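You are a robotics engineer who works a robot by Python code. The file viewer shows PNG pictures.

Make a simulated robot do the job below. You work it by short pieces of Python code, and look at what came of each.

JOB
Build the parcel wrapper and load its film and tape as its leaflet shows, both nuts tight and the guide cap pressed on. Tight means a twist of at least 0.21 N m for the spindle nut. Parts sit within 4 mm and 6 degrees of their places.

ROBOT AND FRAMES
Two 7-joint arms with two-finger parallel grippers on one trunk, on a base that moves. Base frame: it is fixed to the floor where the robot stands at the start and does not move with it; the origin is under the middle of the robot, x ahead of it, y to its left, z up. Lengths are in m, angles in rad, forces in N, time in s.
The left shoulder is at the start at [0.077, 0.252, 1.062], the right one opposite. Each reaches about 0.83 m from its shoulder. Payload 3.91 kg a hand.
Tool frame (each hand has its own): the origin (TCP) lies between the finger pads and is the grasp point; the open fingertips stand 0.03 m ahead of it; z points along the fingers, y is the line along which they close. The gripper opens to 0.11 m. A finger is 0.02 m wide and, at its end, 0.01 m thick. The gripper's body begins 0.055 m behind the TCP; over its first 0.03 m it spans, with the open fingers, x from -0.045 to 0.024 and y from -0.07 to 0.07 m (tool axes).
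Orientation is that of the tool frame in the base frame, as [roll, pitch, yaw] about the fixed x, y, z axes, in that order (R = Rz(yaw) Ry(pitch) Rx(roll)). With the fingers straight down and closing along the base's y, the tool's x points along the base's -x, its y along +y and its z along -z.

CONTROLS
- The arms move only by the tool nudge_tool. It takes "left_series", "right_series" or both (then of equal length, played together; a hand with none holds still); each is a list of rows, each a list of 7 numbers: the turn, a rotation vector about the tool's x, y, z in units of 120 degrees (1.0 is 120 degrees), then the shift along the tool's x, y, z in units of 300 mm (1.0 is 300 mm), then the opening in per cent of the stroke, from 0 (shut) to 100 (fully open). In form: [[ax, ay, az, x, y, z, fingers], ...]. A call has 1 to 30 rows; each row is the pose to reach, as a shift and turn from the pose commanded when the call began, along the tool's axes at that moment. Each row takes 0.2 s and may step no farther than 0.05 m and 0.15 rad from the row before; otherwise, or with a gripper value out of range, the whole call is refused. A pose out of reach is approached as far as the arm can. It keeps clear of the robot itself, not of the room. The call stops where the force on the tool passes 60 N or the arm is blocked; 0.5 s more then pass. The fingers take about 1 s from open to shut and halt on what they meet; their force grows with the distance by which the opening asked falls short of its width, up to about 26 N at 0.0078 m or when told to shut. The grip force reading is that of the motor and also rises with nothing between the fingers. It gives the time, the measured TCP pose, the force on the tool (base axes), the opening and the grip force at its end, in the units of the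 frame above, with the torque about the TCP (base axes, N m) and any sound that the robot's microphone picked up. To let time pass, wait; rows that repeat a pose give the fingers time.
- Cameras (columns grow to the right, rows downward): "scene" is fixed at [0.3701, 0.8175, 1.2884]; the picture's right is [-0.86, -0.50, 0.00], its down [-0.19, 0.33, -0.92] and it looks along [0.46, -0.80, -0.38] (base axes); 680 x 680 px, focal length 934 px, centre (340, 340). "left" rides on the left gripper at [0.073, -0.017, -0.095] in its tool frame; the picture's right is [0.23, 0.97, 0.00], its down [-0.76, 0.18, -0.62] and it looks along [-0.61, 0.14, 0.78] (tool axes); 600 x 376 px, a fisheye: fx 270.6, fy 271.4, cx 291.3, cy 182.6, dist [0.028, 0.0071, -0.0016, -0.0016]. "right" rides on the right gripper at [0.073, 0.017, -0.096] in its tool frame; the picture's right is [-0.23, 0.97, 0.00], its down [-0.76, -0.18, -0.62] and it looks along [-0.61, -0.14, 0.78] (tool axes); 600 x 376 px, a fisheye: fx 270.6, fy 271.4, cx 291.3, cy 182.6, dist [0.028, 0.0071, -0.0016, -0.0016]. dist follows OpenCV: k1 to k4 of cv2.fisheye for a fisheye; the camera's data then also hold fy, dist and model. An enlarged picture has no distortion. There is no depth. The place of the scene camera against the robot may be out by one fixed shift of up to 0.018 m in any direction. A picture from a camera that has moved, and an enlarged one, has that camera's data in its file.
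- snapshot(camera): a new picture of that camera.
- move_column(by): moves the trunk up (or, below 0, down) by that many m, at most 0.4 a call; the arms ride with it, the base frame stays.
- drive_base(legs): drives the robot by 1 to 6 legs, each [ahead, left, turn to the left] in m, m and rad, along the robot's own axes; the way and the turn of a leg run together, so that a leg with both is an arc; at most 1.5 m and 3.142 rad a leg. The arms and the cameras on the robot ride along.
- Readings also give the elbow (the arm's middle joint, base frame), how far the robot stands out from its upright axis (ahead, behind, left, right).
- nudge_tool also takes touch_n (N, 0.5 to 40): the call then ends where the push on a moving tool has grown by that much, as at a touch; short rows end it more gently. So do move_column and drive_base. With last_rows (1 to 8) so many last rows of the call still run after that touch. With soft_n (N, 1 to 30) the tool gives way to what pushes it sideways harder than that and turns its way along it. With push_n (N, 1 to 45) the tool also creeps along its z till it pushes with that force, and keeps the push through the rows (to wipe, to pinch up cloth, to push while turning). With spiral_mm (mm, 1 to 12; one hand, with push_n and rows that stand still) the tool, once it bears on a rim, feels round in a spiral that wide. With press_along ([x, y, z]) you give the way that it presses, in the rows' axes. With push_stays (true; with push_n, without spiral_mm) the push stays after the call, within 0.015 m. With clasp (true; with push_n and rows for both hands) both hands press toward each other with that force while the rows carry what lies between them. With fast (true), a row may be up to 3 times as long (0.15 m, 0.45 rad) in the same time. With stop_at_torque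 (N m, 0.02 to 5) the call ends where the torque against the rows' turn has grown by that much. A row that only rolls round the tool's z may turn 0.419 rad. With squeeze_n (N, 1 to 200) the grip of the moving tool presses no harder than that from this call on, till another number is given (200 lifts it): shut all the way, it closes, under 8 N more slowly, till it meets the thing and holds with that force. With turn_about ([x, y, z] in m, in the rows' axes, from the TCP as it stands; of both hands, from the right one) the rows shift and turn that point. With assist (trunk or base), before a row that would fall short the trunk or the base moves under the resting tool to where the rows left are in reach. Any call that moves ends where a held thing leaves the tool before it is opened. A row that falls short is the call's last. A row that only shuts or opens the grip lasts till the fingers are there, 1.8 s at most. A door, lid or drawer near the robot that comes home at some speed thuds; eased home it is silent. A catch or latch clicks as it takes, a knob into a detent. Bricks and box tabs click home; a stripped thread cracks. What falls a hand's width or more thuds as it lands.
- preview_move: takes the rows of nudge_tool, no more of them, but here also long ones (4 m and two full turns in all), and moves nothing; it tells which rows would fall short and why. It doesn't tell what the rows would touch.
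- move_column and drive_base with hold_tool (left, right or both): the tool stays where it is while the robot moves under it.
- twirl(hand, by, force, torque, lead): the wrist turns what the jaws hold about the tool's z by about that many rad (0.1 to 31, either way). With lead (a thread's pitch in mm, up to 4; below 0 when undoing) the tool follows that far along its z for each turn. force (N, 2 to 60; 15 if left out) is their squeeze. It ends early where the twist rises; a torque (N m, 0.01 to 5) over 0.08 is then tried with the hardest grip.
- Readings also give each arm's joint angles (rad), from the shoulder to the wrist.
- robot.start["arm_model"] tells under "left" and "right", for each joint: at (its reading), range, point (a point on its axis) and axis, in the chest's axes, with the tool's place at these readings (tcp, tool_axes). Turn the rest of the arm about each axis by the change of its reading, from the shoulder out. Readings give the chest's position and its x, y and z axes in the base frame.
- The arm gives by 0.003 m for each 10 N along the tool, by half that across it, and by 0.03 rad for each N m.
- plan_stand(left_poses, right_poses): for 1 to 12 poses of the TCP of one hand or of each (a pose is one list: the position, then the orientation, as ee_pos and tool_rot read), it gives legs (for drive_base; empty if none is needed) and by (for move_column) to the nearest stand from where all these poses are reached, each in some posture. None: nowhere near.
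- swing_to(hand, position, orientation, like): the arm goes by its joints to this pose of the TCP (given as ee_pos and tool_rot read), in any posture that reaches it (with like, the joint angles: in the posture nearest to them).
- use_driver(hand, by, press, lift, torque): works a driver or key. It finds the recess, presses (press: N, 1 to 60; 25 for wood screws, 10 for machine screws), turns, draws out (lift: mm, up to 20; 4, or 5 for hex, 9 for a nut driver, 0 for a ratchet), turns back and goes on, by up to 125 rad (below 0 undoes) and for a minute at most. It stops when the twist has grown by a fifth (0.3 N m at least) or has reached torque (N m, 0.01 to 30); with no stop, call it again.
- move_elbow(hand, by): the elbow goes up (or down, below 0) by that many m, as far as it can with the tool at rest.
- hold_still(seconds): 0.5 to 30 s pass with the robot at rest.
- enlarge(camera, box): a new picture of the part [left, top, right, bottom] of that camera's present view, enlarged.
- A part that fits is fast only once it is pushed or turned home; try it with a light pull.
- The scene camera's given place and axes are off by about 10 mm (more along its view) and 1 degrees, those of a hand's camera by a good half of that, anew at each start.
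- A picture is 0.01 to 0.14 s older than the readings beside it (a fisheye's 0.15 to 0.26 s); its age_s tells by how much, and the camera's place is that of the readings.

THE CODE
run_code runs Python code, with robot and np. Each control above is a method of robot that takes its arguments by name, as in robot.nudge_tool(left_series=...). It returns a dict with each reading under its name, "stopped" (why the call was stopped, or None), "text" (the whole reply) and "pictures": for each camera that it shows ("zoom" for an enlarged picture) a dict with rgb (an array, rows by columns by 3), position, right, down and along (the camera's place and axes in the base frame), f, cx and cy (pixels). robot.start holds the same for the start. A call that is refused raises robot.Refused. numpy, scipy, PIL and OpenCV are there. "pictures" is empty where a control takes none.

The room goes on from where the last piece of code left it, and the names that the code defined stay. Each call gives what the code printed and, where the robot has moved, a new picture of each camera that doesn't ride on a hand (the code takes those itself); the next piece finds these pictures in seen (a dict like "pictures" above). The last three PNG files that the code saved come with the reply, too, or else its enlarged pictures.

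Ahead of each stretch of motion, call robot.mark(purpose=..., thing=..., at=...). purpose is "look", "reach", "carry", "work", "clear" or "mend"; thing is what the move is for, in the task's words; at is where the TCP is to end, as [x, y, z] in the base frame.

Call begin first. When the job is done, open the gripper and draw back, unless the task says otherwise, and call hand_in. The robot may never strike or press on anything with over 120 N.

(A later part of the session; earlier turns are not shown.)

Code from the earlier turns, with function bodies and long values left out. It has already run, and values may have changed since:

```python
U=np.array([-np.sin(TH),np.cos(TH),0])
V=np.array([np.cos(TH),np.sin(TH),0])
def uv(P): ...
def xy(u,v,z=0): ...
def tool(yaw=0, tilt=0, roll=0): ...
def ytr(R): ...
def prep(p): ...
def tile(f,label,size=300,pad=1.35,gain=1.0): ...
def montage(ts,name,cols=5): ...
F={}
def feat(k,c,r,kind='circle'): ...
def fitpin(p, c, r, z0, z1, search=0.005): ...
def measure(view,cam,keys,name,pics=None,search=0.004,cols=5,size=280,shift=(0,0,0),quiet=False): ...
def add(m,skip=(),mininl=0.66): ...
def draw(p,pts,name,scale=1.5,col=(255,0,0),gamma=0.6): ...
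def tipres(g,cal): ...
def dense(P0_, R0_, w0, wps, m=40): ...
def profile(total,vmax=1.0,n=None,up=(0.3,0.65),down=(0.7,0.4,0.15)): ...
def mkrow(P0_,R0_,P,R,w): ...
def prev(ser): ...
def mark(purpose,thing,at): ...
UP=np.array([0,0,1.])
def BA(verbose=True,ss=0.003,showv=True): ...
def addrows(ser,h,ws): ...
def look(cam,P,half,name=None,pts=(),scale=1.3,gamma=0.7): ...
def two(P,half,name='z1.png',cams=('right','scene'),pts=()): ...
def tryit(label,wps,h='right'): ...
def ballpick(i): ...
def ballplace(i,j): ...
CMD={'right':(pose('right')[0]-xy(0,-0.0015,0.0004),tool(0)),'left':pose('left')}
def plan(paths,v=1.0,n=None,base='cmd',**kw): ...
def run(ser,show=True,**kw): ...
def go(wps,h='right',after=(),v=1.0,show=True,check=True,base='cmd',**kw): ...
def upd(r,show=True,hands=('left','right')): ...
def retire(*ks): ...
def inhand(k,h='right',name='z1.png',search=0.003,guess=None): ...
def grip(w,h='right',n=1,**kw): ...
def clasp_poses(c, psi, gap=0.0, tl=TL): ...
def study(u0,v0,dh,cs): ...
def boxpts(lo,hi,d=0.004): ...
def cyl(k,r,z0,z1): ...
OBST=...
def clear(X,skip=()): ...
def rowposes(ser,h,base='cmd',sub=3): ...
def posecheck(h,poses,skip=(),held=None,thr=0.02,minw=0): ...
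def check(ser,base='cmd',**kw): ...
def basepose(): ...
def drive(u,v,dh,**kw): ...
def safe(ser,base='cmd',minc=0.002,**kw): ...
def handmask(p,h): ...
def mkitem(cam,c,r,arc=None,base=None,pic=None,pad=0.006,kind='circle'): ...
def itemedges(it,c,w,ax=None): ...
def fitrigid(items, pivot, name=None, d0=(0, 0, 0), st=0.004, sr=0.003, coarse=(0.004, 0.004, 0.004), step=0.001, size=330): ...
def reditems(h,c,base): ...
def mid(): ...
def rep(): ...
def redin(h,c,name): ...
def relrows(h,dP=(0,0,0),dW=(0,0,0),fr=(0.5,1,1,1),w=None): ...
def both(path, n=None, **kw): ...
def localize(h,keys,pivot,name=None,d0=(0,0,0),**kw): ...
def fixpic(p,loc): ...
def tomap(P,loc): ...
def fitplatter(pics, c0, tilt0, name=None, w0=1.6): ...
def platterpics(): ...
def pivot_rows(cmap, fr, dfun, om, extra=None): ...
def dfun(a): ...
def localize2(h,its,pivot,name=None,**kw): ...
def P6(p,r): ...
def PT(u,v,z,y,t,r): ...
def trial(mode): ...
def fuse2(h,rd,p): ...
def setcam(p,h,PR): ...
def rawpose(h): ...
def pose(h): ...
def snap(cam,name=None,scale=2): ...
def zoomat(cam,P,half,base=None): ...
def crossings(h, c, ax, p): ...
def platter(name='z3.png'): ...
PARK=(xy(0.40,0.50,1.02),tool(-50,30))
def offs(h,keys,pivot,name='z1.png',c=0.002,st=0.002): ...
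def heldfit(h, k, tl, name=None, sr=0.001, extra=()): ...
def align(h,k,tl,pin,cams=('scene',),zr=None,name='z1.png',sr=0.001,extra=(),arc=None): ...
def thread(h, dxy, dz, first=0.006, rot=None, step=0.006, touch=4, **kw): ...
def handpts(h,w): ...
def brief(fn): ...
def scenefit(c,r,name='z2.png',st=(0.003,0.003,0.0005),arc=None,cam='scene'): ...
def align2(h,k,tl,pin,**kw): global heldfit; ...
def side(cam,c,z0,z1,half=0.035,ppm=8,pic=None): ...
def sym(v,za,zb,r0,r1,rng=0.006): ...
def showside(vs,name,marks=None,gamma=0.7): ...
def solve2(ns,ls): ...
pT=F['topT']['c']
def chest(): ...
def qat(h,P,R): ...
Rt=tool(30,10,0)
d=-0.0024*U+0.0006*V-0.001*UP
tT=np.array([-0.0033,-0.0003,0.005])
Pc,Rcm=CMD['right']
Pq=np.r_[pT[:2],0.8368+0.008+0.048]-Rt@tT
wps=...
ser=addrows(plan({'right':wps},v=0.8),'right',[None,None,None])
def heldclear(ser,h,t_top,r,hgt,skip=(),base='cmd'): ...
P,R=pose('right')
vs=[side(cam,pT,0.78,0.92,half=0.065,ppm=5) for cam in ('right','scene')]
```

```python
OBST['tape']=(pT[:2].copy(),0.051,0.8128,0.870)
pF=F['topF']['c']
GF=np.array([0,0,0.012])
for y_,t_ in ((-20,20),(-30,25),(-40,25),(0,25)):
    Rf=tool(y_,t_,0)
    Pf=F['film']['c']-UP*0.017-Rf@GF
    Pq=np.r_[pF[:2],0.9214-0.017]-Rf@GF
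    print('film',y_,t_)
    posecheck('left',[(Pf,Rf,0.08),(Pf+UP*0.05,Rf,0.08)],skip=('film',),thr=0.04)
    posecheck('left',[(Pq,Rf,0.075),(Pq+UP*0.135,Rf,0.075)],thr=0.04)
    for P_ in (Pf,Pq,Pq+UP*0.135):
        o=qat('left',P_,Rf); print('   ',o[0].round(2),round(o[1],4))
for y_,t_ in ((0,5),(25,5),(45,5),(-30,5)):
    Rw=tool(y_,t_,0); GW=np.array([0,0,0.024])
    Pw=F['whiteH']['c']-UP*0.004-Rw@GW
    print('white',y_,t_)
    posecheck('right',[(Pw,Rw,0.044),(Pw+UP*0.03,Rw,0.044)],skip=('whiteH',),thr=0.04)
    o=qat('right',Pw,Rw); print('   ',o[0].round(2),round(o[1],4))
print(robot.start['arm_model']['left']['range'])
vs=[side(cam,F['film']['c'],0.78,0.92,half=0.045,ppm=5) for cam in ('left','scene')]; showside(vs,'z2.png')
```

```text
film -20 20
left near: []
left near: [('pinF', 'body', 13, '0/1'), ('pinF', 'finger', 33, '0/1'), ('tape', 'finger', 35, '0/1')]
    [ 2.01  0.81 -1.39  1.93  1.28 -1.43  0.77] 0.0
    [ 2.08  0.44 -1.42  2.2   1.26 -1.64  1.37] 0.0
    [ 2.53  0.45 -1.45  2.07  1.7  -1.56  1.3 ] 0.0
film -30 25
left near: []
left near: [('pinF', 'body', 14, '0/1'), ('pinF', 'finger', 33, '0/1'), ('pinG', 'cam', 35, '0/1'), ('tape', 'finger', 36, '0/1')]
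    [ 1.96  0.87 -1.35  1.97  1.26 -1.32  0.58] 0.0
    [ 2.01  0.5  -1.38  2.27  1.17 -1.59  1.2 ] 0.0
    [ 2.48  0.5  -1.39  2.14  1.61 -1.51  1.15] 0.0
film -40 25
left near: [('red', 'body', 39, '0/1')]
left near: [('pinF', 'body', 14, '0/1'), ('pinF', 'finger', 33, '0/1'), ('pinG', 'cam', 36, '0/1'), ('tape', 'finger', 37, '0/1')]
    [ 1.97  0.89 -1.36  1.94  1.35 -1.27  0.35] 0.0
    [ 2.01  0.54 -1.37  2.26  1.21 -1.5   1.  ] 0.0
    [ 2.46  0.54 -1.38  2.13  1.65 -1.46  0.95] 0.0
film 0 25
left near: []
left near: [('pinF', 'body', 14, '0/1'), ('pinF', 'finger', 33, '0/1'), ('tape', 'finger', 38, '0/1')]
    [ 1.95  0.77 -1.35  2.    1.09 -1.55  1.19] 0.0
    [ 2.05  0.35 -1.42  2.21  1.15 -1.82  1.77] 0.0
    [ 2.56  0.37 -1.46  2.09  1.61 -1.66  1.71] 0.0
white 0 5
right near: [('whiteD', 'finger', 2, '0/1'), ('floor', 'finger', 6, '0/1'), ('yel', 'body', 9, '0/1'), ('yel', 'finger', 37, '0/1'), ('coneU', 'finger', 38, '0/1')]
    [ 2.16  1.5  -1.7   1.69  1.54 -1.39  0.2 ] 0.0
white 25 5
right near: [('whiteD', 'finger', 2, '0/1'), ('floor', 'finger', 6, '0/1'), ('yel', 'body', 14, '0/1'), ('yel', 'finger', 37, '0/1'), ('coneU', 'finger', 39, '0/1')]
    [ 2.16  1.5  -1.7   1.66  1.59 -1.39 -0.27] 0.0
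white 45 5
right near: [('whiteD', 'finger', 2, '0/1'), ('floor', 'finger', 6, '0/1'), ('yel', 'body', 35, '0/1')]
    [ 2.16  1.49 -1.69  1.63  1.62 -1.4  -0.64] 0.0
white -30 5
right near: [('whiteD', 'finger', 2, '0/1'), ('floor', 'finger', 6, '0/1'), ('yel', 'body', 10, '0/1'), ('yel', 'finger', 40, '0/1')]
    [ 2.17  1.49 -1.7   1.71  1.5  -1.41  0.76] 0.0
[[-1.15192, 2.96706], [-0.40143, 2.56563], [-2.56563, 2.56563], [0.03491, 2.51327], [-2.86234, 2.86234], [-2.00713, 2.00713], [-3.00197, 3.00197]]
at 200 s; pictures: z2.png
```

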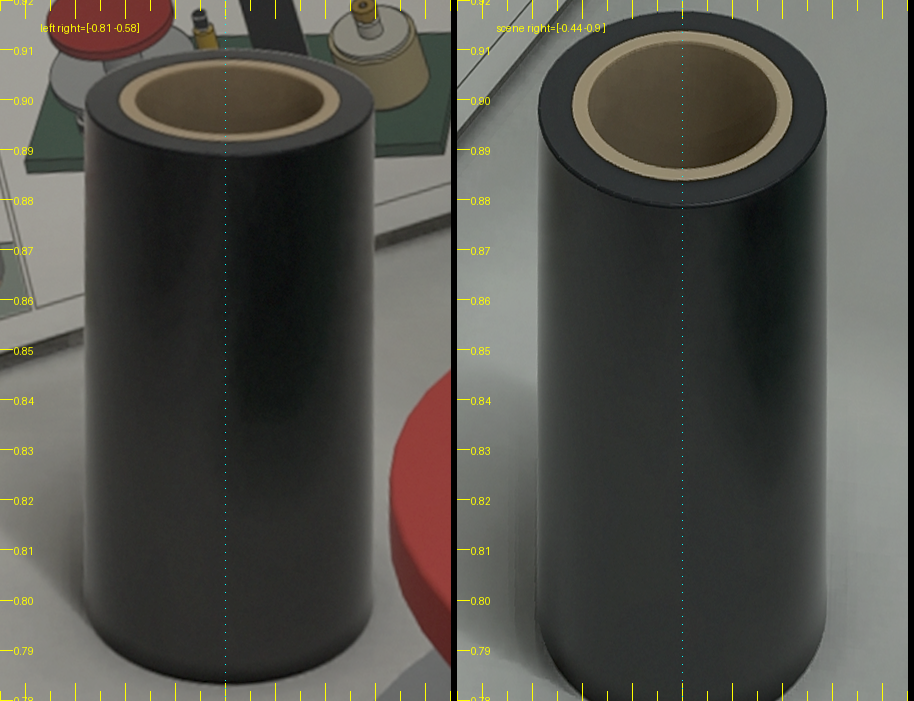

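```python
P,R=pose('right')
mark('clear','tape roll',P)
grip(0.11)
Rw=tool(45,5,0); GW=np.array([0,0,0.024]); Pw=F['whiteH']['c']-UP*0.004-Rw@GW
Rf=tool(-20,20,0); Pf=F['film']['c']-UP*0.017-Rf@GF
Pc,Rcm=CMD['right']
wr=[(Pc+UP*0.085,None,None,0.03),(xy(-0.3,0.68,0.96),tool(38,7,0),0.07,0.1),(Pw+UP*0.075+U*0.03,Rw,0.044,0.04),(Pw+UP*0.024,Rw,0.044,0)]
wl=[(Pf+UP*0.10-V*0.05+U*0.02,Rf,0.08,0.06),(Pf+UP*0.048,Rf,0.08,0)]
ser=plan({'right':wr,'left':wl},v=1.0)
ser=addrows(ser,'right',[None,None])
print({k:len(v) for k,v in ser.items()})
if len(ser['left_series'])<len(ser['right_series']): ser['left_series']=ser['left_series']+[ser['left_series'][-1]]*(len(ser['right_series'])-len(ser['left_series']))
safe(ser,thr=0.03)
mark('reach','film roll',Pf)
run(ser)
feat('filmO',F['film']['c'],0.029)
dF=offs('left',['film','filmO'],F['film']['c'],'z1.png',c=0.003,st=0.003); print(uv(dF)*1000)
vs=[side(cam,F['film']['c'],0.78,0.94,half=0.05,ppm=5) for cam in ('left','scene')]; showside(vs,'z2.png')
```

```text
t 200.4 stopped: None
  right uvz [-0.0758  0.6342  0.8748] ytr [30.19 10.05  0.25] F [ 0.5  0.8 -0.3] M [0.0, 0.05, 0.04] w 0.1101 grip 0.1 q [ 2.21  0.58 -1.66  2.31  1.43 -1.44  1.21] elb [-0.4   0.62  1.08]
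  >> stops so far: 1, the hardest at 60 N
   err mm [-0.  -0.1 -0.1]
{'right_series': 17, 'left_series': 17}
right near: [('tape', 'finger', 4, '0/51'), ('blueD', 'finger', 13, '0/51'), ('pinT', 'body', 13, '0/51'), ('whiteH', 'finger', 16, '45/51'), ('whiteD', 'finger', 26, '45/51'), ('pinT', 'finger', 29, '11/51')]
left near: [('film', 'finger', 15, '45/51')]
t 204.0 stopped: None
  right uvz [-0.5428  0.701   0.8638] ytr [44.74  5.08 -0.49] F [-1.1  0.6  0. ] M [-0.01, -0.02, -0.02] w 0.0439 grip 0.3 q [ 2.09  1.49 -1.56  1.64  1.62 -1.47 -0.64] elb [-0.57  0.39  1.06]
  left uvz [0.2006 0.8001 0.9429] ytr [-19.81  20.13   0.42] F [0.8 1.1 0.2] M [0.01, 0.0, 0.01] w 0.0795 grip 0.0 q [ 1.93  0.76 -1.14  1.92  1.29 -1.63  0.72] elb [0.47 0.58 1.03]
  >> stops so far: 1, the hardest at 60 N
   err mm [ 0.  -2.6 -4. ]
   err mm [0.  1.4 1. ]
shift uvz mm [-0.28  1.15 -1.21] turn mrad [-0. -0.  0.] sd [0.1 0.  0.2 1.4 1.4 1.5] inl ['158/160', '118/160']
[-0.2821  1.1477 -1.2071]
at 204 s; pictures: scene, z1.png, z2.png
```

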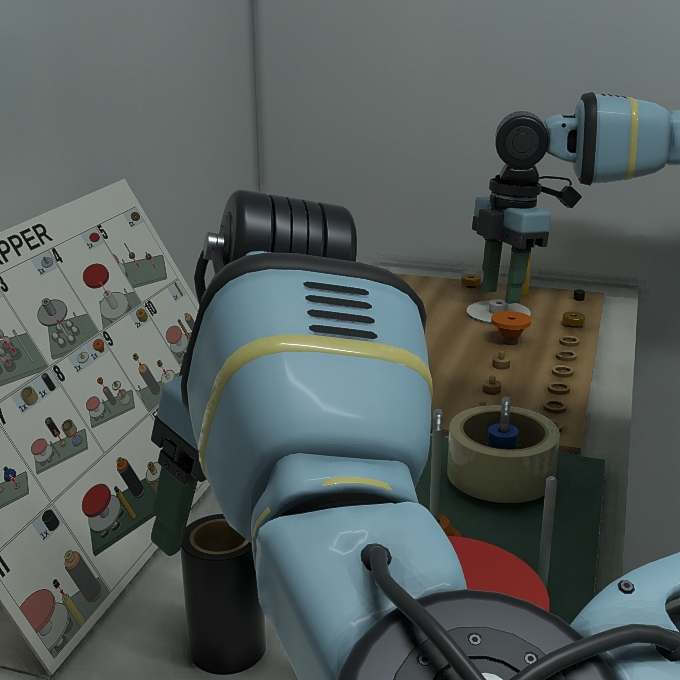

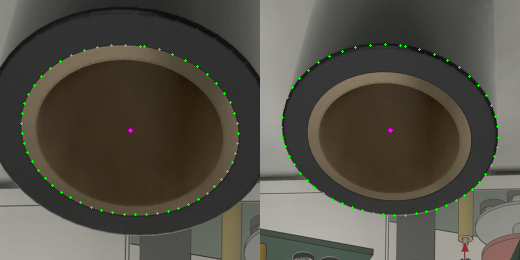

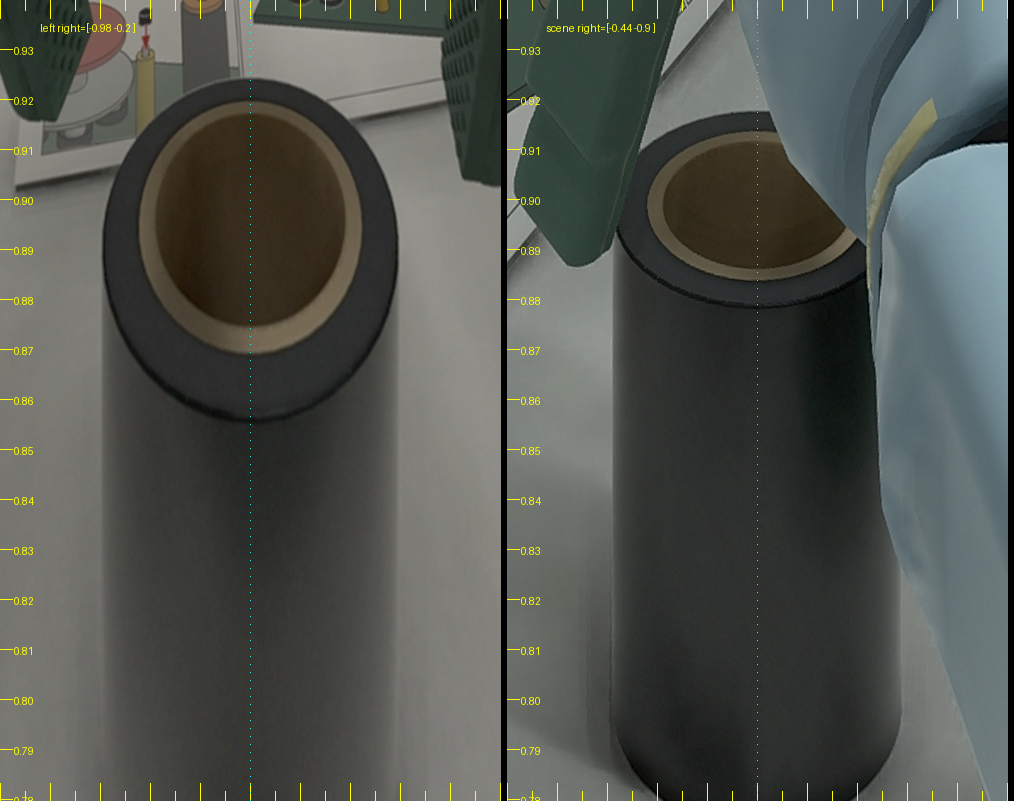

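```python
r=go([(Pf+dF,Rf,0.076,0)],h='left',v=0.5,base='meas',touch_n=4)
assert r['stopped'] is None
grip(0.050,'left')
P,R=pose('left')
tl0=R.T@(F['film']['c']+dF-P); print(tl0*1000)
c,tF,rot=heldfit('left','film',tl0,'z1.png'); print(uv(c),rot)
vs=[side(cam,F['film']['c']+dF,0.78,0.94,half=0.05,ppm=5) for cam in ('left','scene')]; showside(vs,'z2.png')
print(uv(pose('right')[0]))
```

```text
t 206.4 stopped: None
  left uvz [0.2001 0.7987 0.8924] ytr [-19.95  19.87   0.28] F [-0.2  0.2 -1.1] M [-0.04, 0.01, -0.04] w 0.0769 grip 0.0 q [ 1.83  0.77 -1.18  1.93  1.2  -1.55  0.72] elb [0.48 0.58 1.  ]
  >> stops so far: 1, the hardest at 60 N
   err mm [-0.5  0.4  0.7]
t 207.5 stopped: None
  left uvz [0.2002 0.7989 0.8924] ytr [-19.94  19.88   0.3 ] F [-0.3 -0.1  0.4] M [0.0, -0.02, -0.03] w 0.0576 grip 25.6 q [ 1.83  0.77 -1.18  1.93  1.2  -1.55  0.72] elb [0.47 0.58 1.  ]
  >> stops so far: 1, the hardest at 60 N
   err mm [-0.4  0.5  0.7]
[-6.6848  0.3411 -3.9295]
shift uvz mm [-0.06 -0.96  0.9 ] turn mrad [-0.1  0.1 -0. ] sd [0.2 0.1 0.2 1.1 1.  1. ] inl ['141/141']
film in tool mm [-6.16 -0.05 -5.08]
[0.1988 0.8027 0.8993] [ 0.0001 -0.     -0.    ]
[-0.5427  0.7006  0.8647]
at 208 s; pictures: scene, z1.png, z2.png
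```

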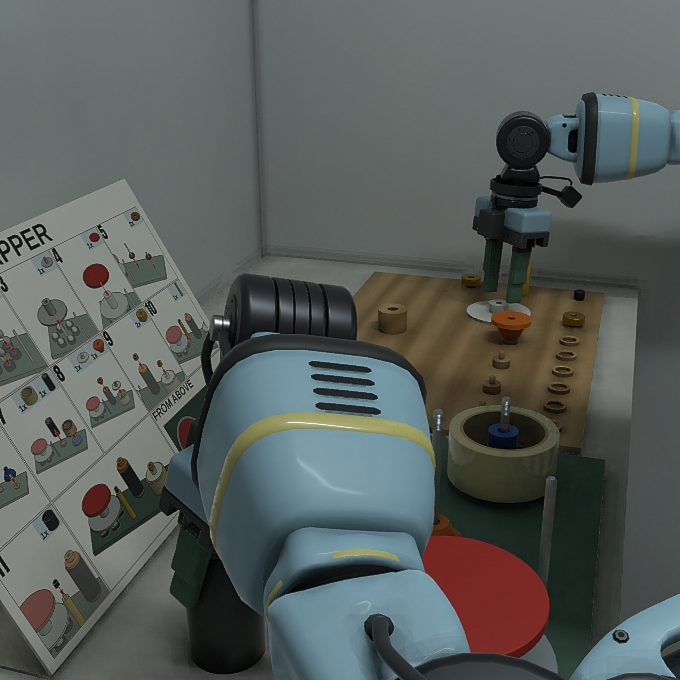

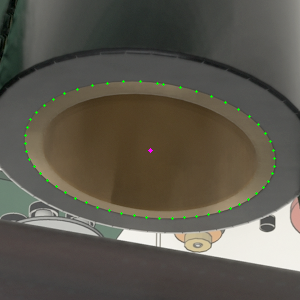

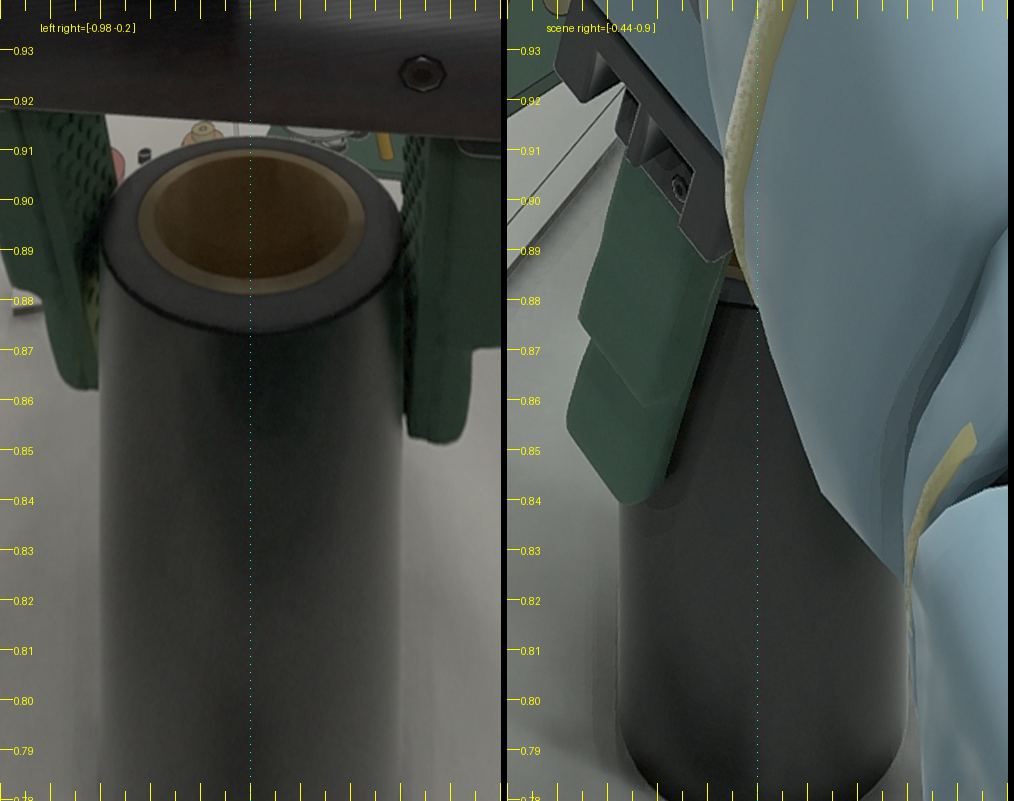

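```python
tF=(tF+tl0)/2; tF[1]=0
Pc,Rcm=CMD['left']
Pq=np.r_[pF[:2],0.8408+0.008+0.0986]-Rf@tF
top=0.9449+0.018+0.0986-(Rf@tF)[2]
wps=[(Pc+UP*0.07,None,None,0.05),(np.r_[(Pq+0.05*(0.77*U+0.64*V))[:2],top],None,None,0.03),(np.r_[Pq[:2],top],Rf,None,0.012),(Pq,Rf,None,0)]
ser=addrows(plan({'left':wps},v=0.75),'left',[None,None,None]); print(len(ser['left_series']))
safe(ser,skip=('film',),thr=0.04)
heldclear(ser,'left',tF,0.029,0.0986,skip=('film',))
print([ (uv(pp[0]+pp[1]@tF)-[0,0,0.0986]).round(3).tolist() for pp in rowposes(ser,'left')[::3]])
```

```text
17
left near: [('pinF', 'finger', 21, '35/51'), ('pinF', 'body', 37, '42/51')]
held near: [('pinF', -33, (32, -33, -40)), ('coneL2', 8, (42, -47, 8)), ('coneL', 26, (42, -55, 26)), ('wF', 32, (42, -51, 32))]
[[0.199, 0.803, 0.8], [0.199, 0.803, 0.81], [0.198, 0.802, 0.833], [0.19, 0.795, 0.866], [0.172, 0.78, 0.892], [0.15, 0.761, 0.911], [0.128, 0.742, 0.93], [0.105, 0.723, 0.949], [0.08, 0.702, 0.962], [0.054, 0.68, 0.961], [0.05, 0.677, 0.928], [0.05, 0.677, 0.893], [0.05, 0.677, 0.868], [0.05, 0.677, 0.854], [0.05, 0.677, 0.849], [0.05, 0.677, 0.849], [0.05, 0.677, 0.849], [0.05, 0.677, 0.849]]
at 208 s; pictures: scene
```

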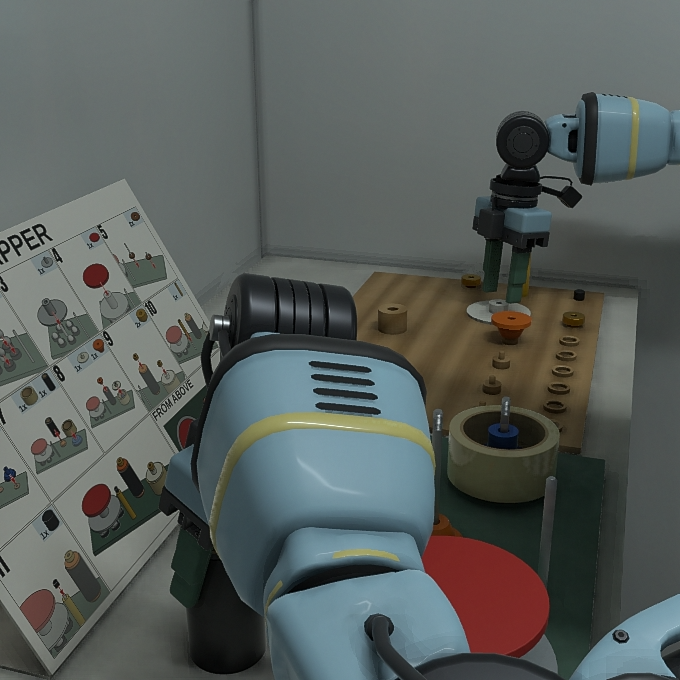

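```python
top=0.9449+0.012+0.0986-(Rf@tF)[2]
wps=[(Pc+UP*0.08,None,None,0.05),(np.r_[(Pq+0.055*(0.77*U+0.64*V))[:2],top+0.005],None,None,0.035),(np.r_[Pq[:2],top],Rf,None,0)]
ser=addrows(plan({'left':wps},v=0.8),'left',[None,None]); print(len(ser['left_series']))
safe(ser,skip=('film',),thr=0.04)
heldclear(ser,'left',tF,0.029,0.0986,skip=('film',))
mark('carry','film roll',Pq-UP*0.026)
run(ser)
del OBST['film']
P,R=pose('left'); print(uv(P+R@tF))
vs=[side(cam,pF,0.81,1.07,half=0.05,ppm=4) for cam in ('left','scene')]; showside(vs,'z2.png')
```

```text
13
left near: []
held near: [('pinF', 12, (33, -33, 12))]
t 210.2 stopped: None
  left uvz [0.0525 0.6743 1.0509] ytr [-19.95  19.87   0.24] F [-0.1 -0.1 -1.1] M [-0.01, 0.01, -0.02] w 0.0576 grip 26.0 q [ 2.36  0.42 -1.26  2.06  1.61 -1.74  1.31] elb [0.37 0.63 1.15]
  >> stops so far: 1, the hardest at 60 N
   err mm [0.8 1.5 1.9]
[0.051  0.6785 1.0574]
at 210 s; pictures: scene, z2.png
```

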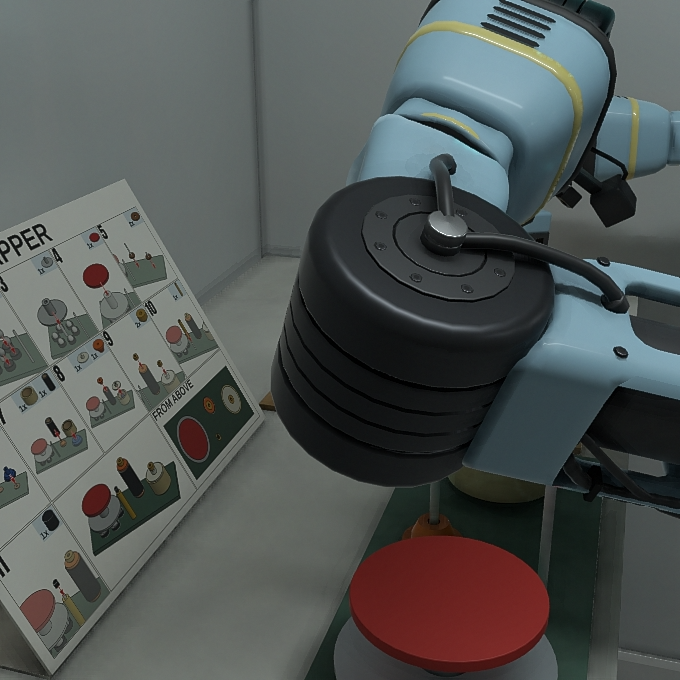

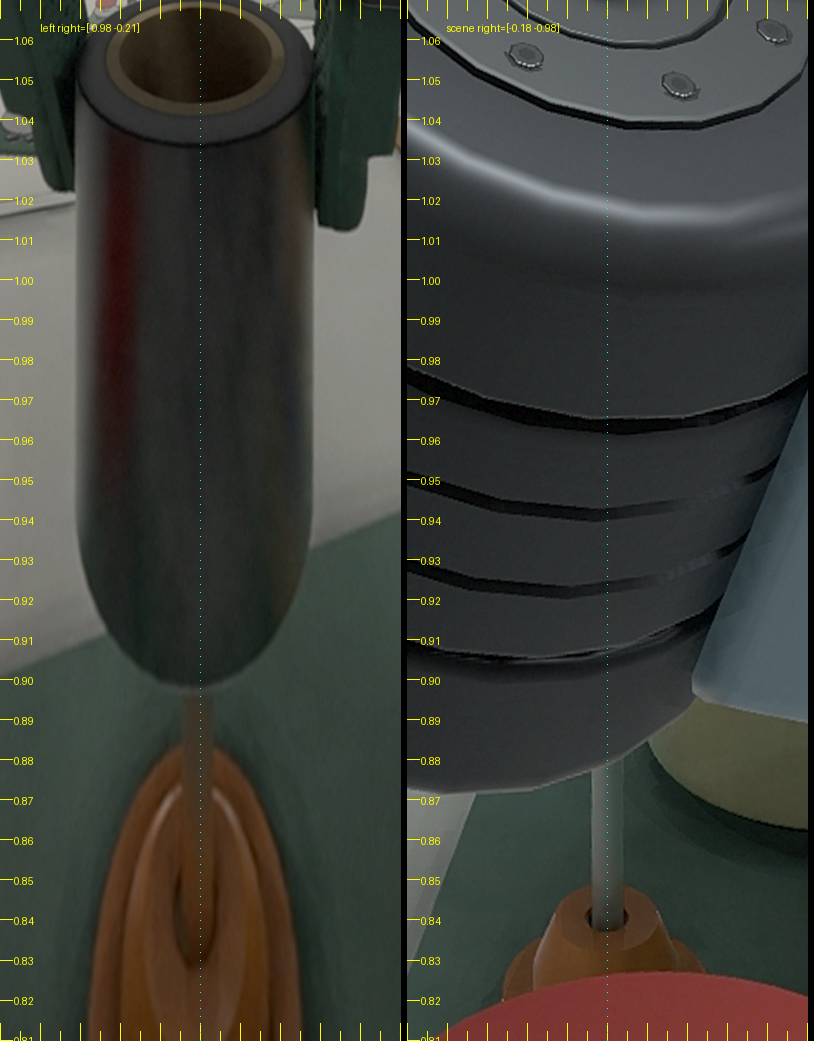

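```python
go([(Pq,Rf,None,0)],h='left',v=0.6,after=[None,None])
P,R=pose('left'); print(uv(P+R@tF))
vs=[side(cam,pF,0.79,0.97,half=0.05,ppm=5) for cam in ('left','scene')]; showside(vs,'z2.png')
```

```text
t 212.3 stopped: None
  left uvz [0.0509 0.6728 0.9434] ytr [-19.89  19.89   0.26] F [-0.7  0.9 -1.3] M [0.01, 0.01, 0.02] w 0.0576 grip 25.8 q [ 2.17  0.44 -1.42  2.19  1.35 -1.62  1.38] elb [0.38 0.64 1.08]
  >> stops so far: 1, the hardest at 60 N
   err mm [-0.8  0.1  2.4]
[0.0494 0.6771 0.9498]
at 212 s; pictures: scene, z2.png
```

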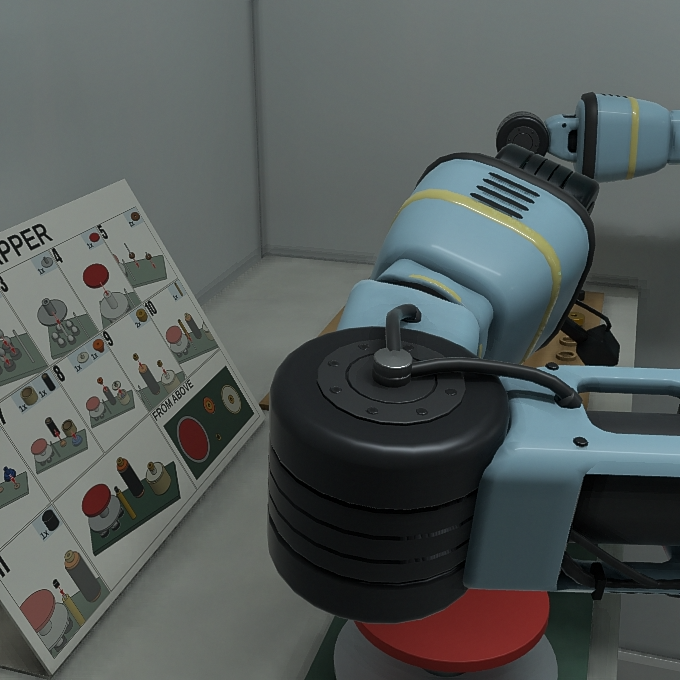

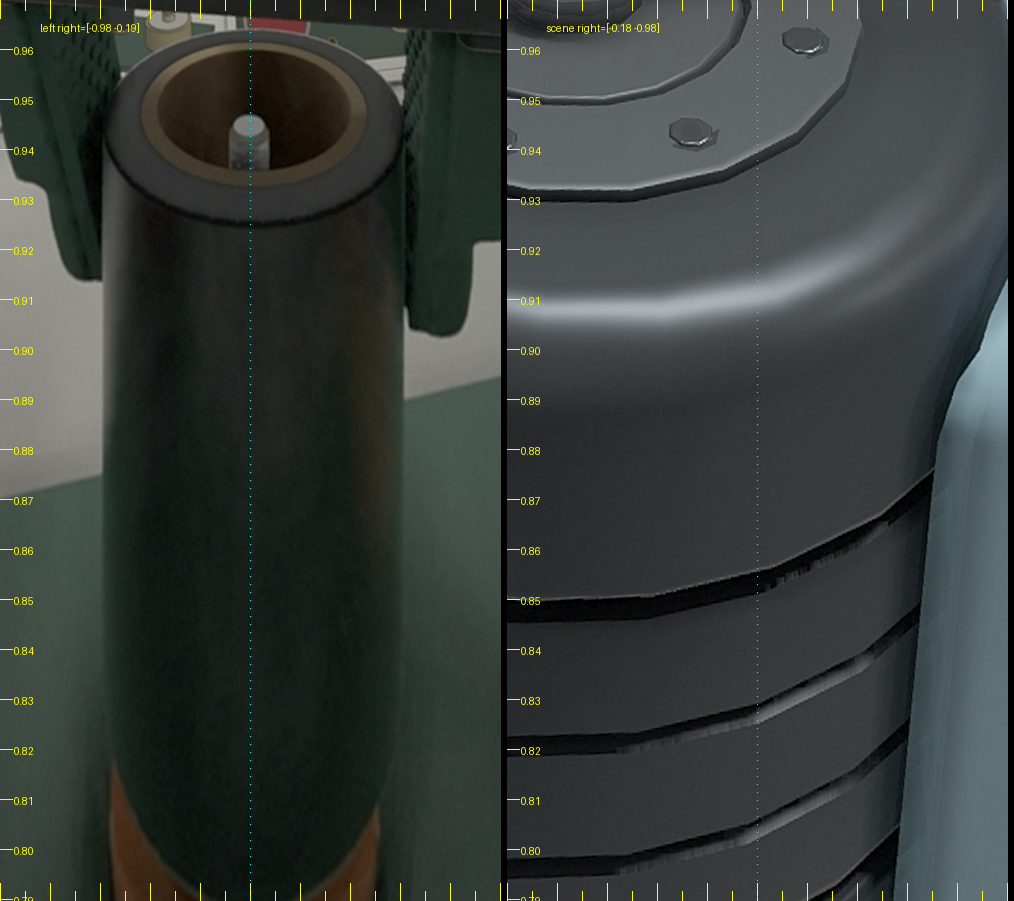

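```python
r=thread('left',0.001*U+0.0002*V,-0.033,first=0.006,step=0.005,touch=6)
P,R=pose('left'); print(uv(P+R@tF))
vs=[side(cam,pF,0.77,0.97,half=0.05,ppm=5) for cam in ('left','right')]; showside(vs,'z2.png')
```

```text
t 214.8 stopped: stopped in row 9 (left hand): the force on the tool changed by as much as was asked; the commanded pose now lies on the row's line, as far along as the tool got
  left uvz [0.0522 0.674  0.9164] ytr [-19.94  19.98   0.29] F [-0.4  0.6 -0.8] M [0.01, -0.03, 0.0] w 0.0576 grip 25.6 q [ 2.12  0.45 -1.46  2.2   1.28 -1.59  1.38] elb [0.38 0.64 1.06]
  >> stops so far: 1, the hardest at 60 N | stopped in row 9 (left hand): the force on the tool changed by as much as was asked; the commanded pose now lies on the row's line, as far along as the tool got
[0.0507 0.6782 0.9229]
at 215 s; pictures: scene, z2.png
```

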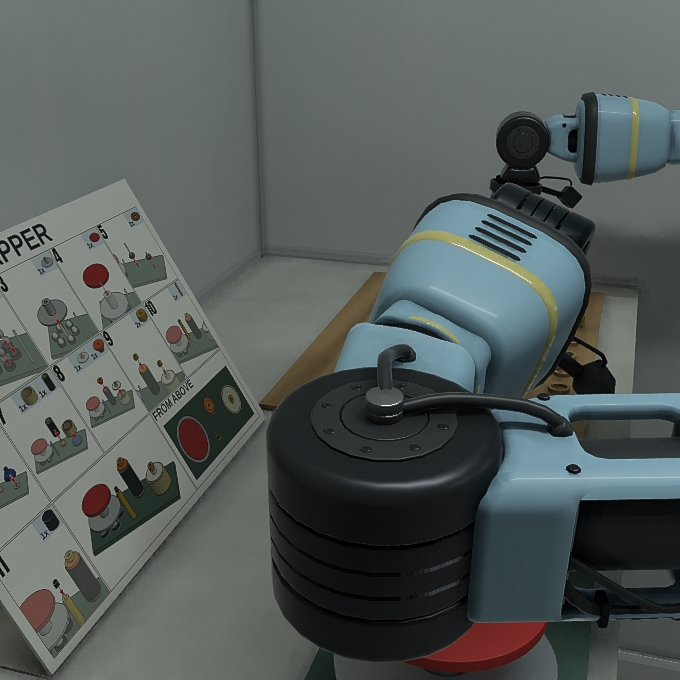

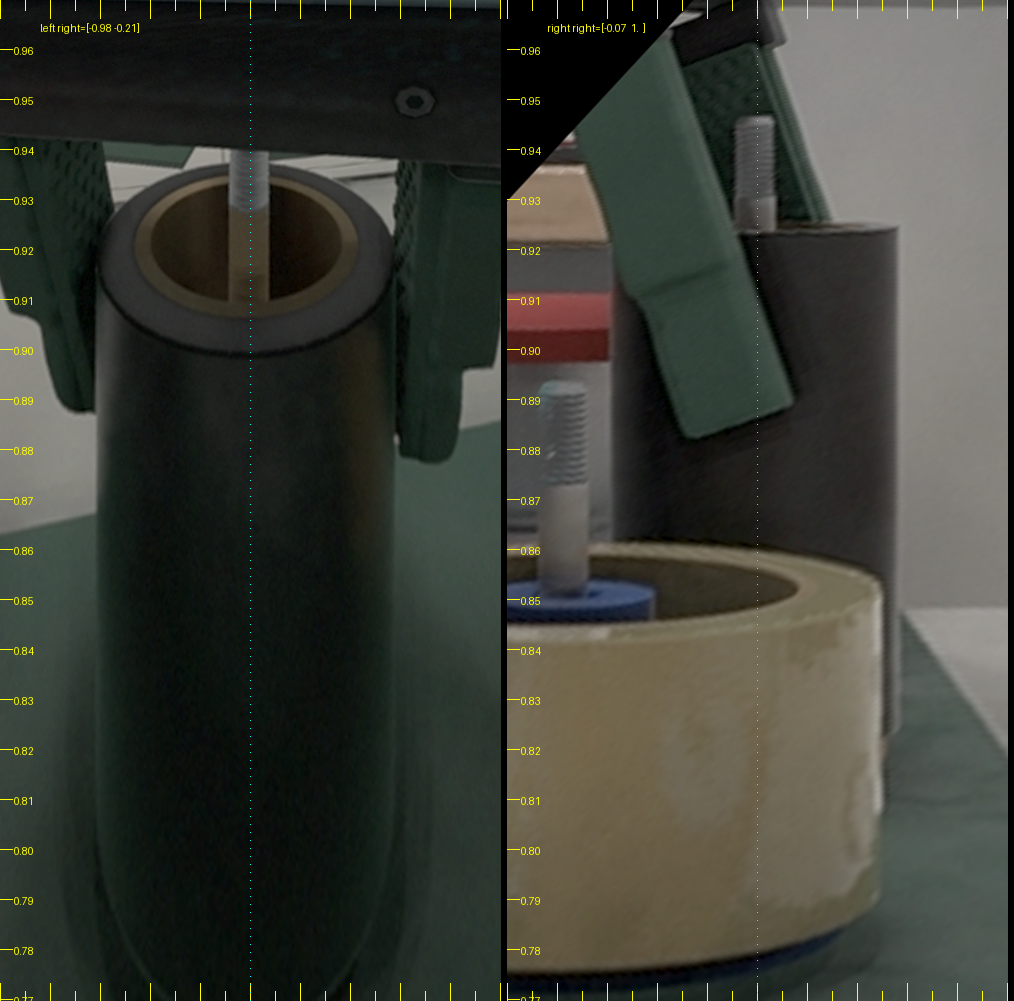

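```python
print(PARK)
OBST['film']=(pF[:2].copy(),0.029,0.8128,0.923)
P,R=pose('left')
mark('clear','film roll',xy(0.40,0.50,1.02))
grip(0.074,'left')
Pc,Rcm=CMD['left']
wl=[(Pc+UP*0.085,None,None,0.04),(xy(0.25,0.58,1.03),tool(-35,25,0),None,0.1),(xy(0.40,0.50,1.02),tool(-50,30,0),None,0)]
ser=addrows(plan({'left':wl},v=1.0),'left',[None])
safe(ser,thr=0.03)
run(ser)
d=offs('right',['whiteH','whiteD'],F['whiteH']['c'],'z1.png'); print(uv(d)*1000)
vs=[side(cam,F['whiteH']['c'],0.78,0.87,half=0.055,ppm=6) for cam in ('right','scene')]; showside(vs,'z2.png')
```

```text
(array([0.4005, 0.4996, 1.02  ]), array([[-0.6882,  0.6071,  0.3973],
       [ 0.5258,  0.7946, -0.3036],
       [-0.5   ,  0.    , -0.866 ]]))
t 215.4 stopped: None
  left uvz [0.0522 0.674  0.9164] ytr [-19.97  19.92   0.23] F [-0.5  0.3  0. ] M [0.0, 0.01, 0.0] w 0.0736 grip 0.2 q [ 2.12  0.45 -1.46  2.2   1.28 -1.59  1.38] elb [0.38 0.64 1.06]
  >> stops so far: 1, the hardest at 60 N
   err mm [-0. -0. -0.]
left near: [('film', 'finger', 7, '0/42'), ('pinF', 'body', 13, '0/42'), ('film', 'body', 25, '0/42'), ('pinF', 'finger', 27, '8/42')]
Traceback (most recent call last):
  File "code126", line 9, in <module>
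    safe(ser,thr=0.03)
    ~~~~^^^^^^^^^^^^^^
  File "code58", line 8, in safe
    if 'every row is in reach' not in r['text']: raise RuntimeError(r['text'])
                                                 ^^^^^^^^^^^^^^^^^^^^^^^^^^^^^
RuntimeError: left hand would fall short: row 6, 7, 8, 9, 10, 11, 12, 13, 14 (row 6: joint 4 at its end (1 is at the shoulder); short by 0.008 m and 0.017 rad; another posture of the arm reaches the last pose; with assist the robot looks for a place from which the rows are in reach)
at 215 s; pictures: scene
```

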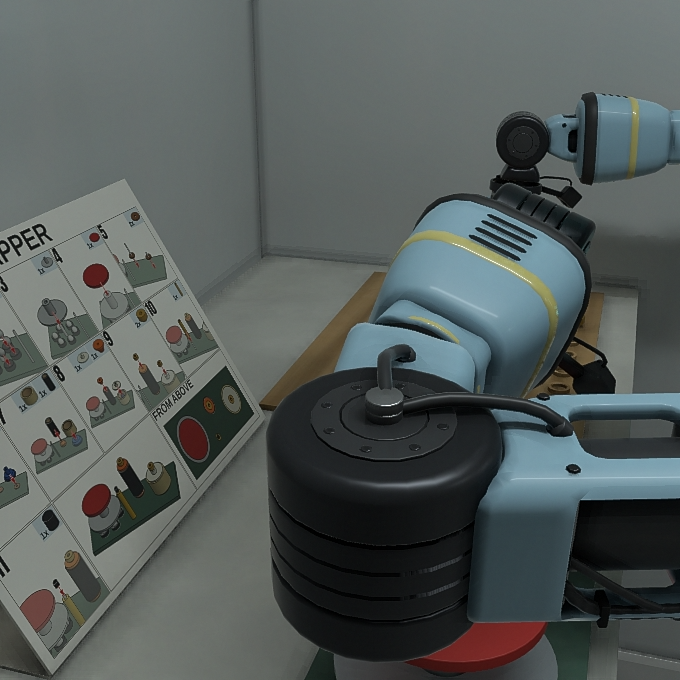

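```python
wl=[(Pc+UP*0.085,None,None,0.04),(xy(0.30,0.66,1.03),tool(-35,24,0),None,0.12),(xy(0.42,0.51,1.02),tool(-50,30,0),None,0)]
ser=addrows(plan({'left':wl},v=1.0),'left',[None])
safe(ser,thr=0.03)
run(ser)
d=offs('right',['whiteH','whiteD'],F['whiteH']['c'],'z1.png'); print(uv(d)*1000)
vs=[side(cam,F['whiteH']['c'],0.78,0.87,half=0.055,ppm=6) for cam in ('right','scene')]; showside(vs,'z2.png')
print(uv(pose('right')[0]),ytr(pose('right')[1]))
```

```text
left near: [('film', 'finger', 7, '0/45'), ('pinF', 'body', 13, '0/45'), ('pinF', 'finger', 25, '8/45'), ('film', 'body', 25, '0/45')]
t 218.7 stopped: None
  left uvz [0.4195 0.5093 1.02  ] ytr [-49.76  30.23   0.26] F [-0.4  0.9  0.1] M [-0.03, 0.03, -0.04] w 0.0736 grip 0.0 q [ 2.24  2.13 -1.17  2.41  2.18 -1.48 -0.5 ] elb [0.56 0.17 1.06]
  >> stops so far: 1, the hardest at 60 N
   err mm [-0.5 -0.7 -0. ]
shift uvz mm [ 0.46 -0.08  1.28] turn mrad [-0.   0.1 -0. ] sd [0.1 0.1 0.1 1.4 1.4 1.5] inl ['145/160', '117/117']
[ 0.4618 -0.0776  1.283 ]
[-0.5425  0.7008  0.8644] [44.6976  5.0664 -0.5064]
at 219 s; pictures: scene, z1.png, z2.png
```

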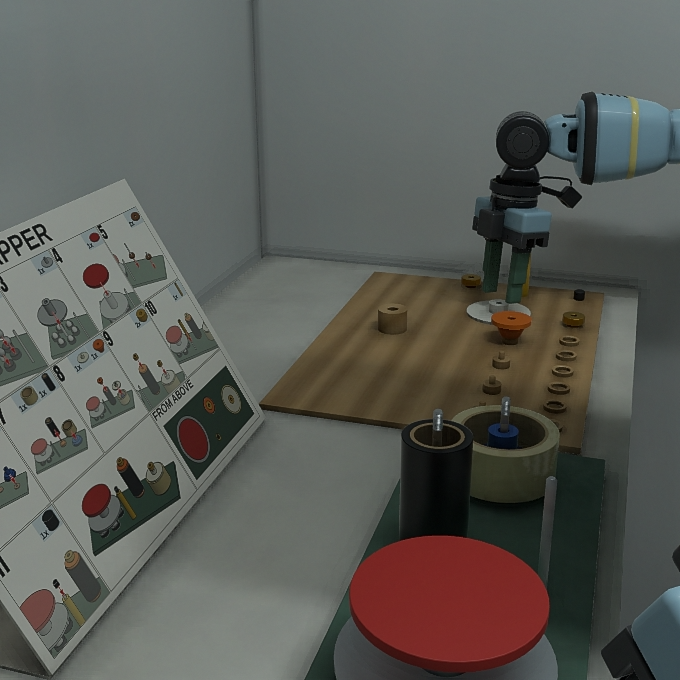

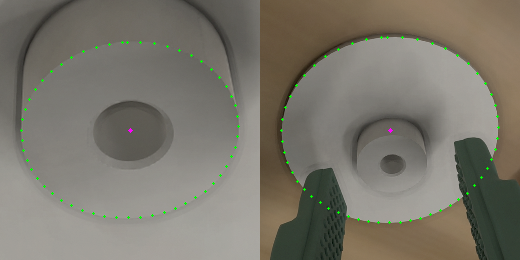

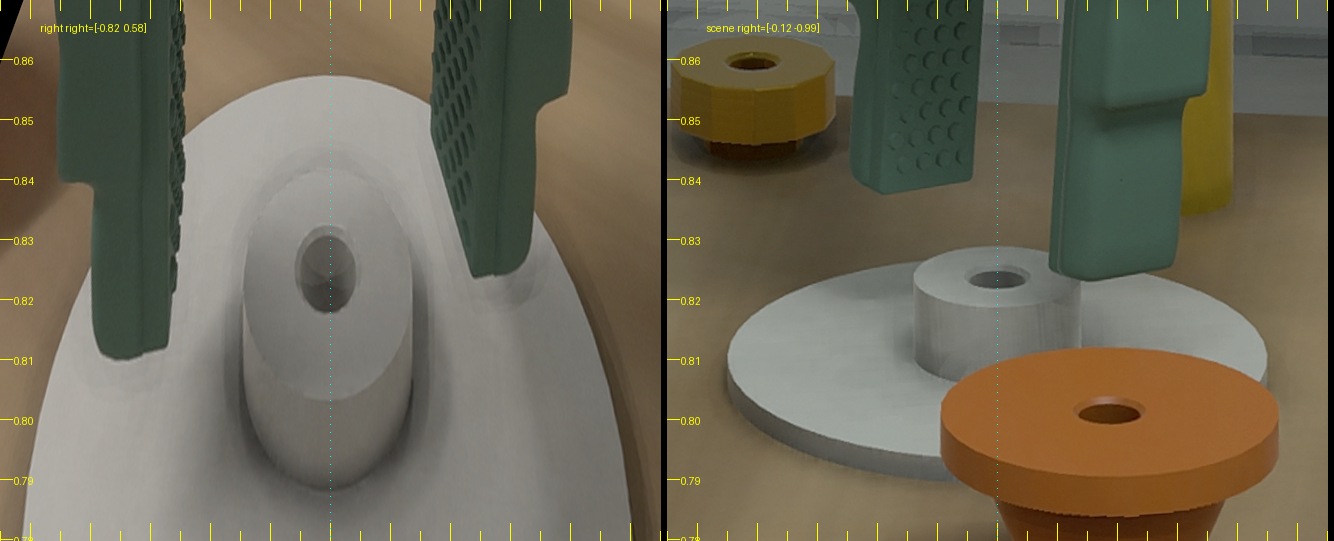

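```python
mark('reach','white disc',Pw)
dd=d.copy(); dd[2]=0.0008
r=go([(Pw+dd,Rw,0.044,0)],v=0.5,base='meas',touch_n=4)
print(r['stopped'])
grip(0.020)
P,R=pose('right')
tl0=R.T@(F['whiteH']['c']+d-P); print(tl0*1000)
c,tWh,rot=heldfit('right','whiteH',tl0,'z1.png',extra=((-0.013,0.045,None),)); print(uv(c),rot)
vs=[side(cam,F['whiteH']['c'],0.78,0.87,half=0.055,ppm=6) for cam in ('right','scene')]; showside(vs,'z2.png')
```

```text
t 219.9 stopped: None
  right uvz [-0.5413  0.7038  0.8441] ytr [44.73  4.81 -0.14] F [-0.4  0.3 -0.7] M [-0.01, 0.0, 0.0] w 0.0439 grip 0.1 q [ 2.04  1.48 -1.58  1.64  1.61 -1.41 -0.64] elb [-0.57  0.38  1.06]
  >> stops so far: 1, the hardest at 60 N
   err mm [ 1.3 -2.7 -3.9]
None
t 220.7 stopped: None
  right uvz [-0.5415  0.7036  0.8442] ytr [45.24  4.86 -0.11] F [ 0.2 -0.2 -0.1] M [0.0, 0.0, -0.01] w 0.0263 grip 20.8 q [ 2.04  1.48 -1.58  1.64  1.61 -1.41 -0.64] elb [-0.57  0.38  1.06]
  >> stops so far: 1, the hardest at 60 N
   err mm [ 1.1 -2.8 -3.7]
[ 0.1401 -0.5382 19.0975]
shift uvz mm [ 0.82  0.28 -0.44] turn mrad [-0.1  0.2 -0. ] sd [0.1 0.1 0.1 1.2 1.  1. ] inl ['61/72', '106/106']
whiteH in tool mm [-0.6  -0.16 19.6 ]
[-0.54    0.7053  0.8247] [ 0.0002 -0.0001 -0.    ]
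at 221 s; pictures: scene, z1.png, z2.png
```

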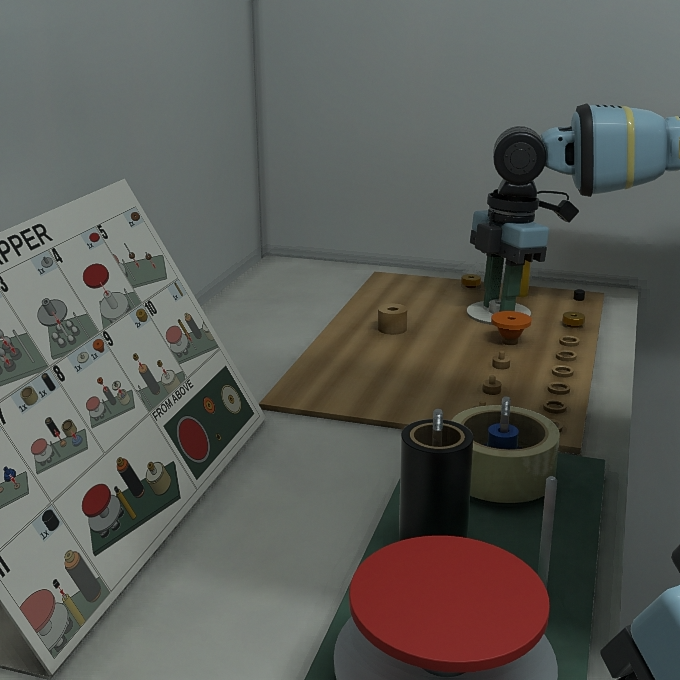

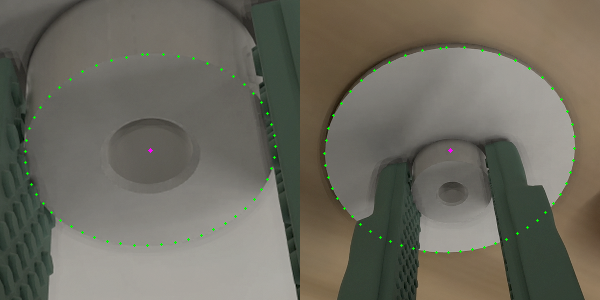

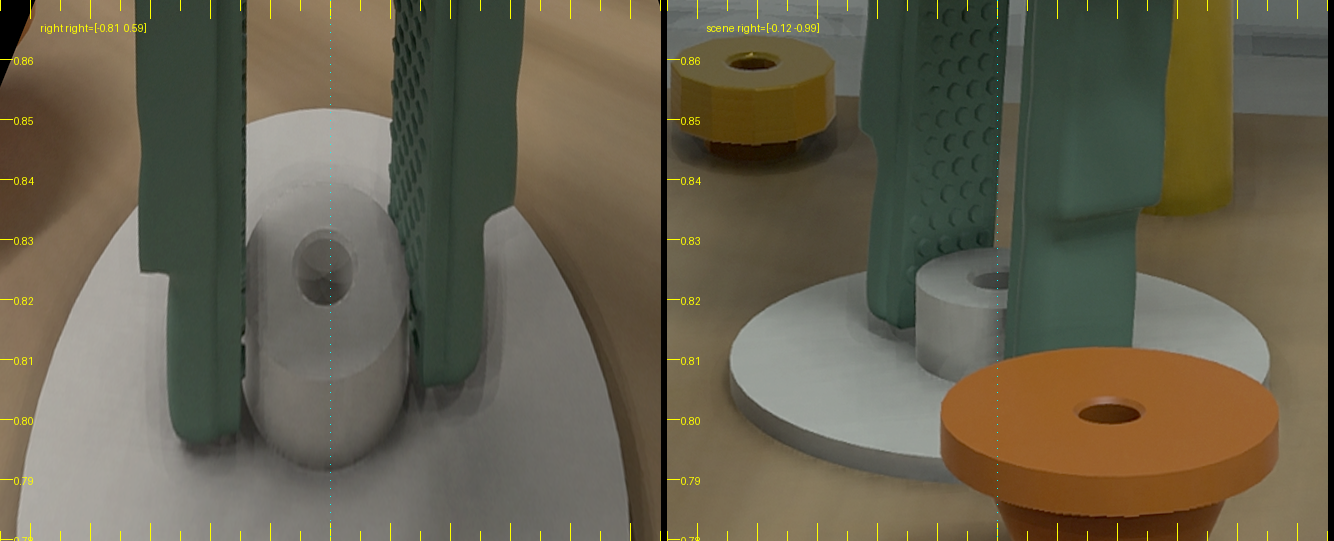

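```python
tWh=np.array([-0.0004,-0.0002,0.0195])
Pc,Rcm=CMD['right']
Rp=tool(25,4.9,0)
Pp=np.r_[pT[:2],0.903+0.011+0.017]-Rp@tWh
wps=[(Pc+UP*0.07,None,None,0.035),(xy(-0.3,0.68,0.955),tool(35,4.9,0),None,0.1),(Pp+UP*0.008-U*0.05,Rp,None,0.03),(Pp,Rp,None,0)]
ser=addrows(plan({'right':wps},v=0.9),'right',[None,None,None]); print(len(ser['right_series']))
safe(ser,skip=('whiteH','whiteD'),thr=0.03)
heldclear(ser,'right',tWh,0.045,0.017,skip=('whiteH','whiteD'))
mark('carry','white disc',Pp-UP*0.044)
run(ser)
del OBST['whiteH'],OBST['whiteD']
P,R=pose('right'); print(uv(P+R@tWh))
vs=[side(cam,pT,0.79,0.95,half=0.065,ppm=5) for cam in ('right','scene')]; showside(vs,'z2.png')
```

```text
19
right near: [('floor', 'finger', 10, '0/57'), ('pinT', 'finger', 19, '47/57')]
held near: [('pinT', 11, (48, -49, 11)), ('coneU', 34, (7, 28, 20)), ('yel', 37, (0, 37, -23))]
t 224.6 stopped: None
  right uvz [-0.0774  0.6359  0.9486] ytr [24.58  4.75 -0.41] F [-0.1 -0.2  0.5] M [-0.02, -0.03, 0.03] w 0.0263 grip 20.3 q [ 2.28  0.56 -1.48  2.21  1.7  -1.59  1.23] elb [-0.39  0.62  1.11]
  >> stops so far: 1, the hardest at 60 N
   err mm [-2.1  0.9 -1.8]
[-0.0766  0.6377  0.9292]
at 225 s; pictures: scene, z2.png
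```

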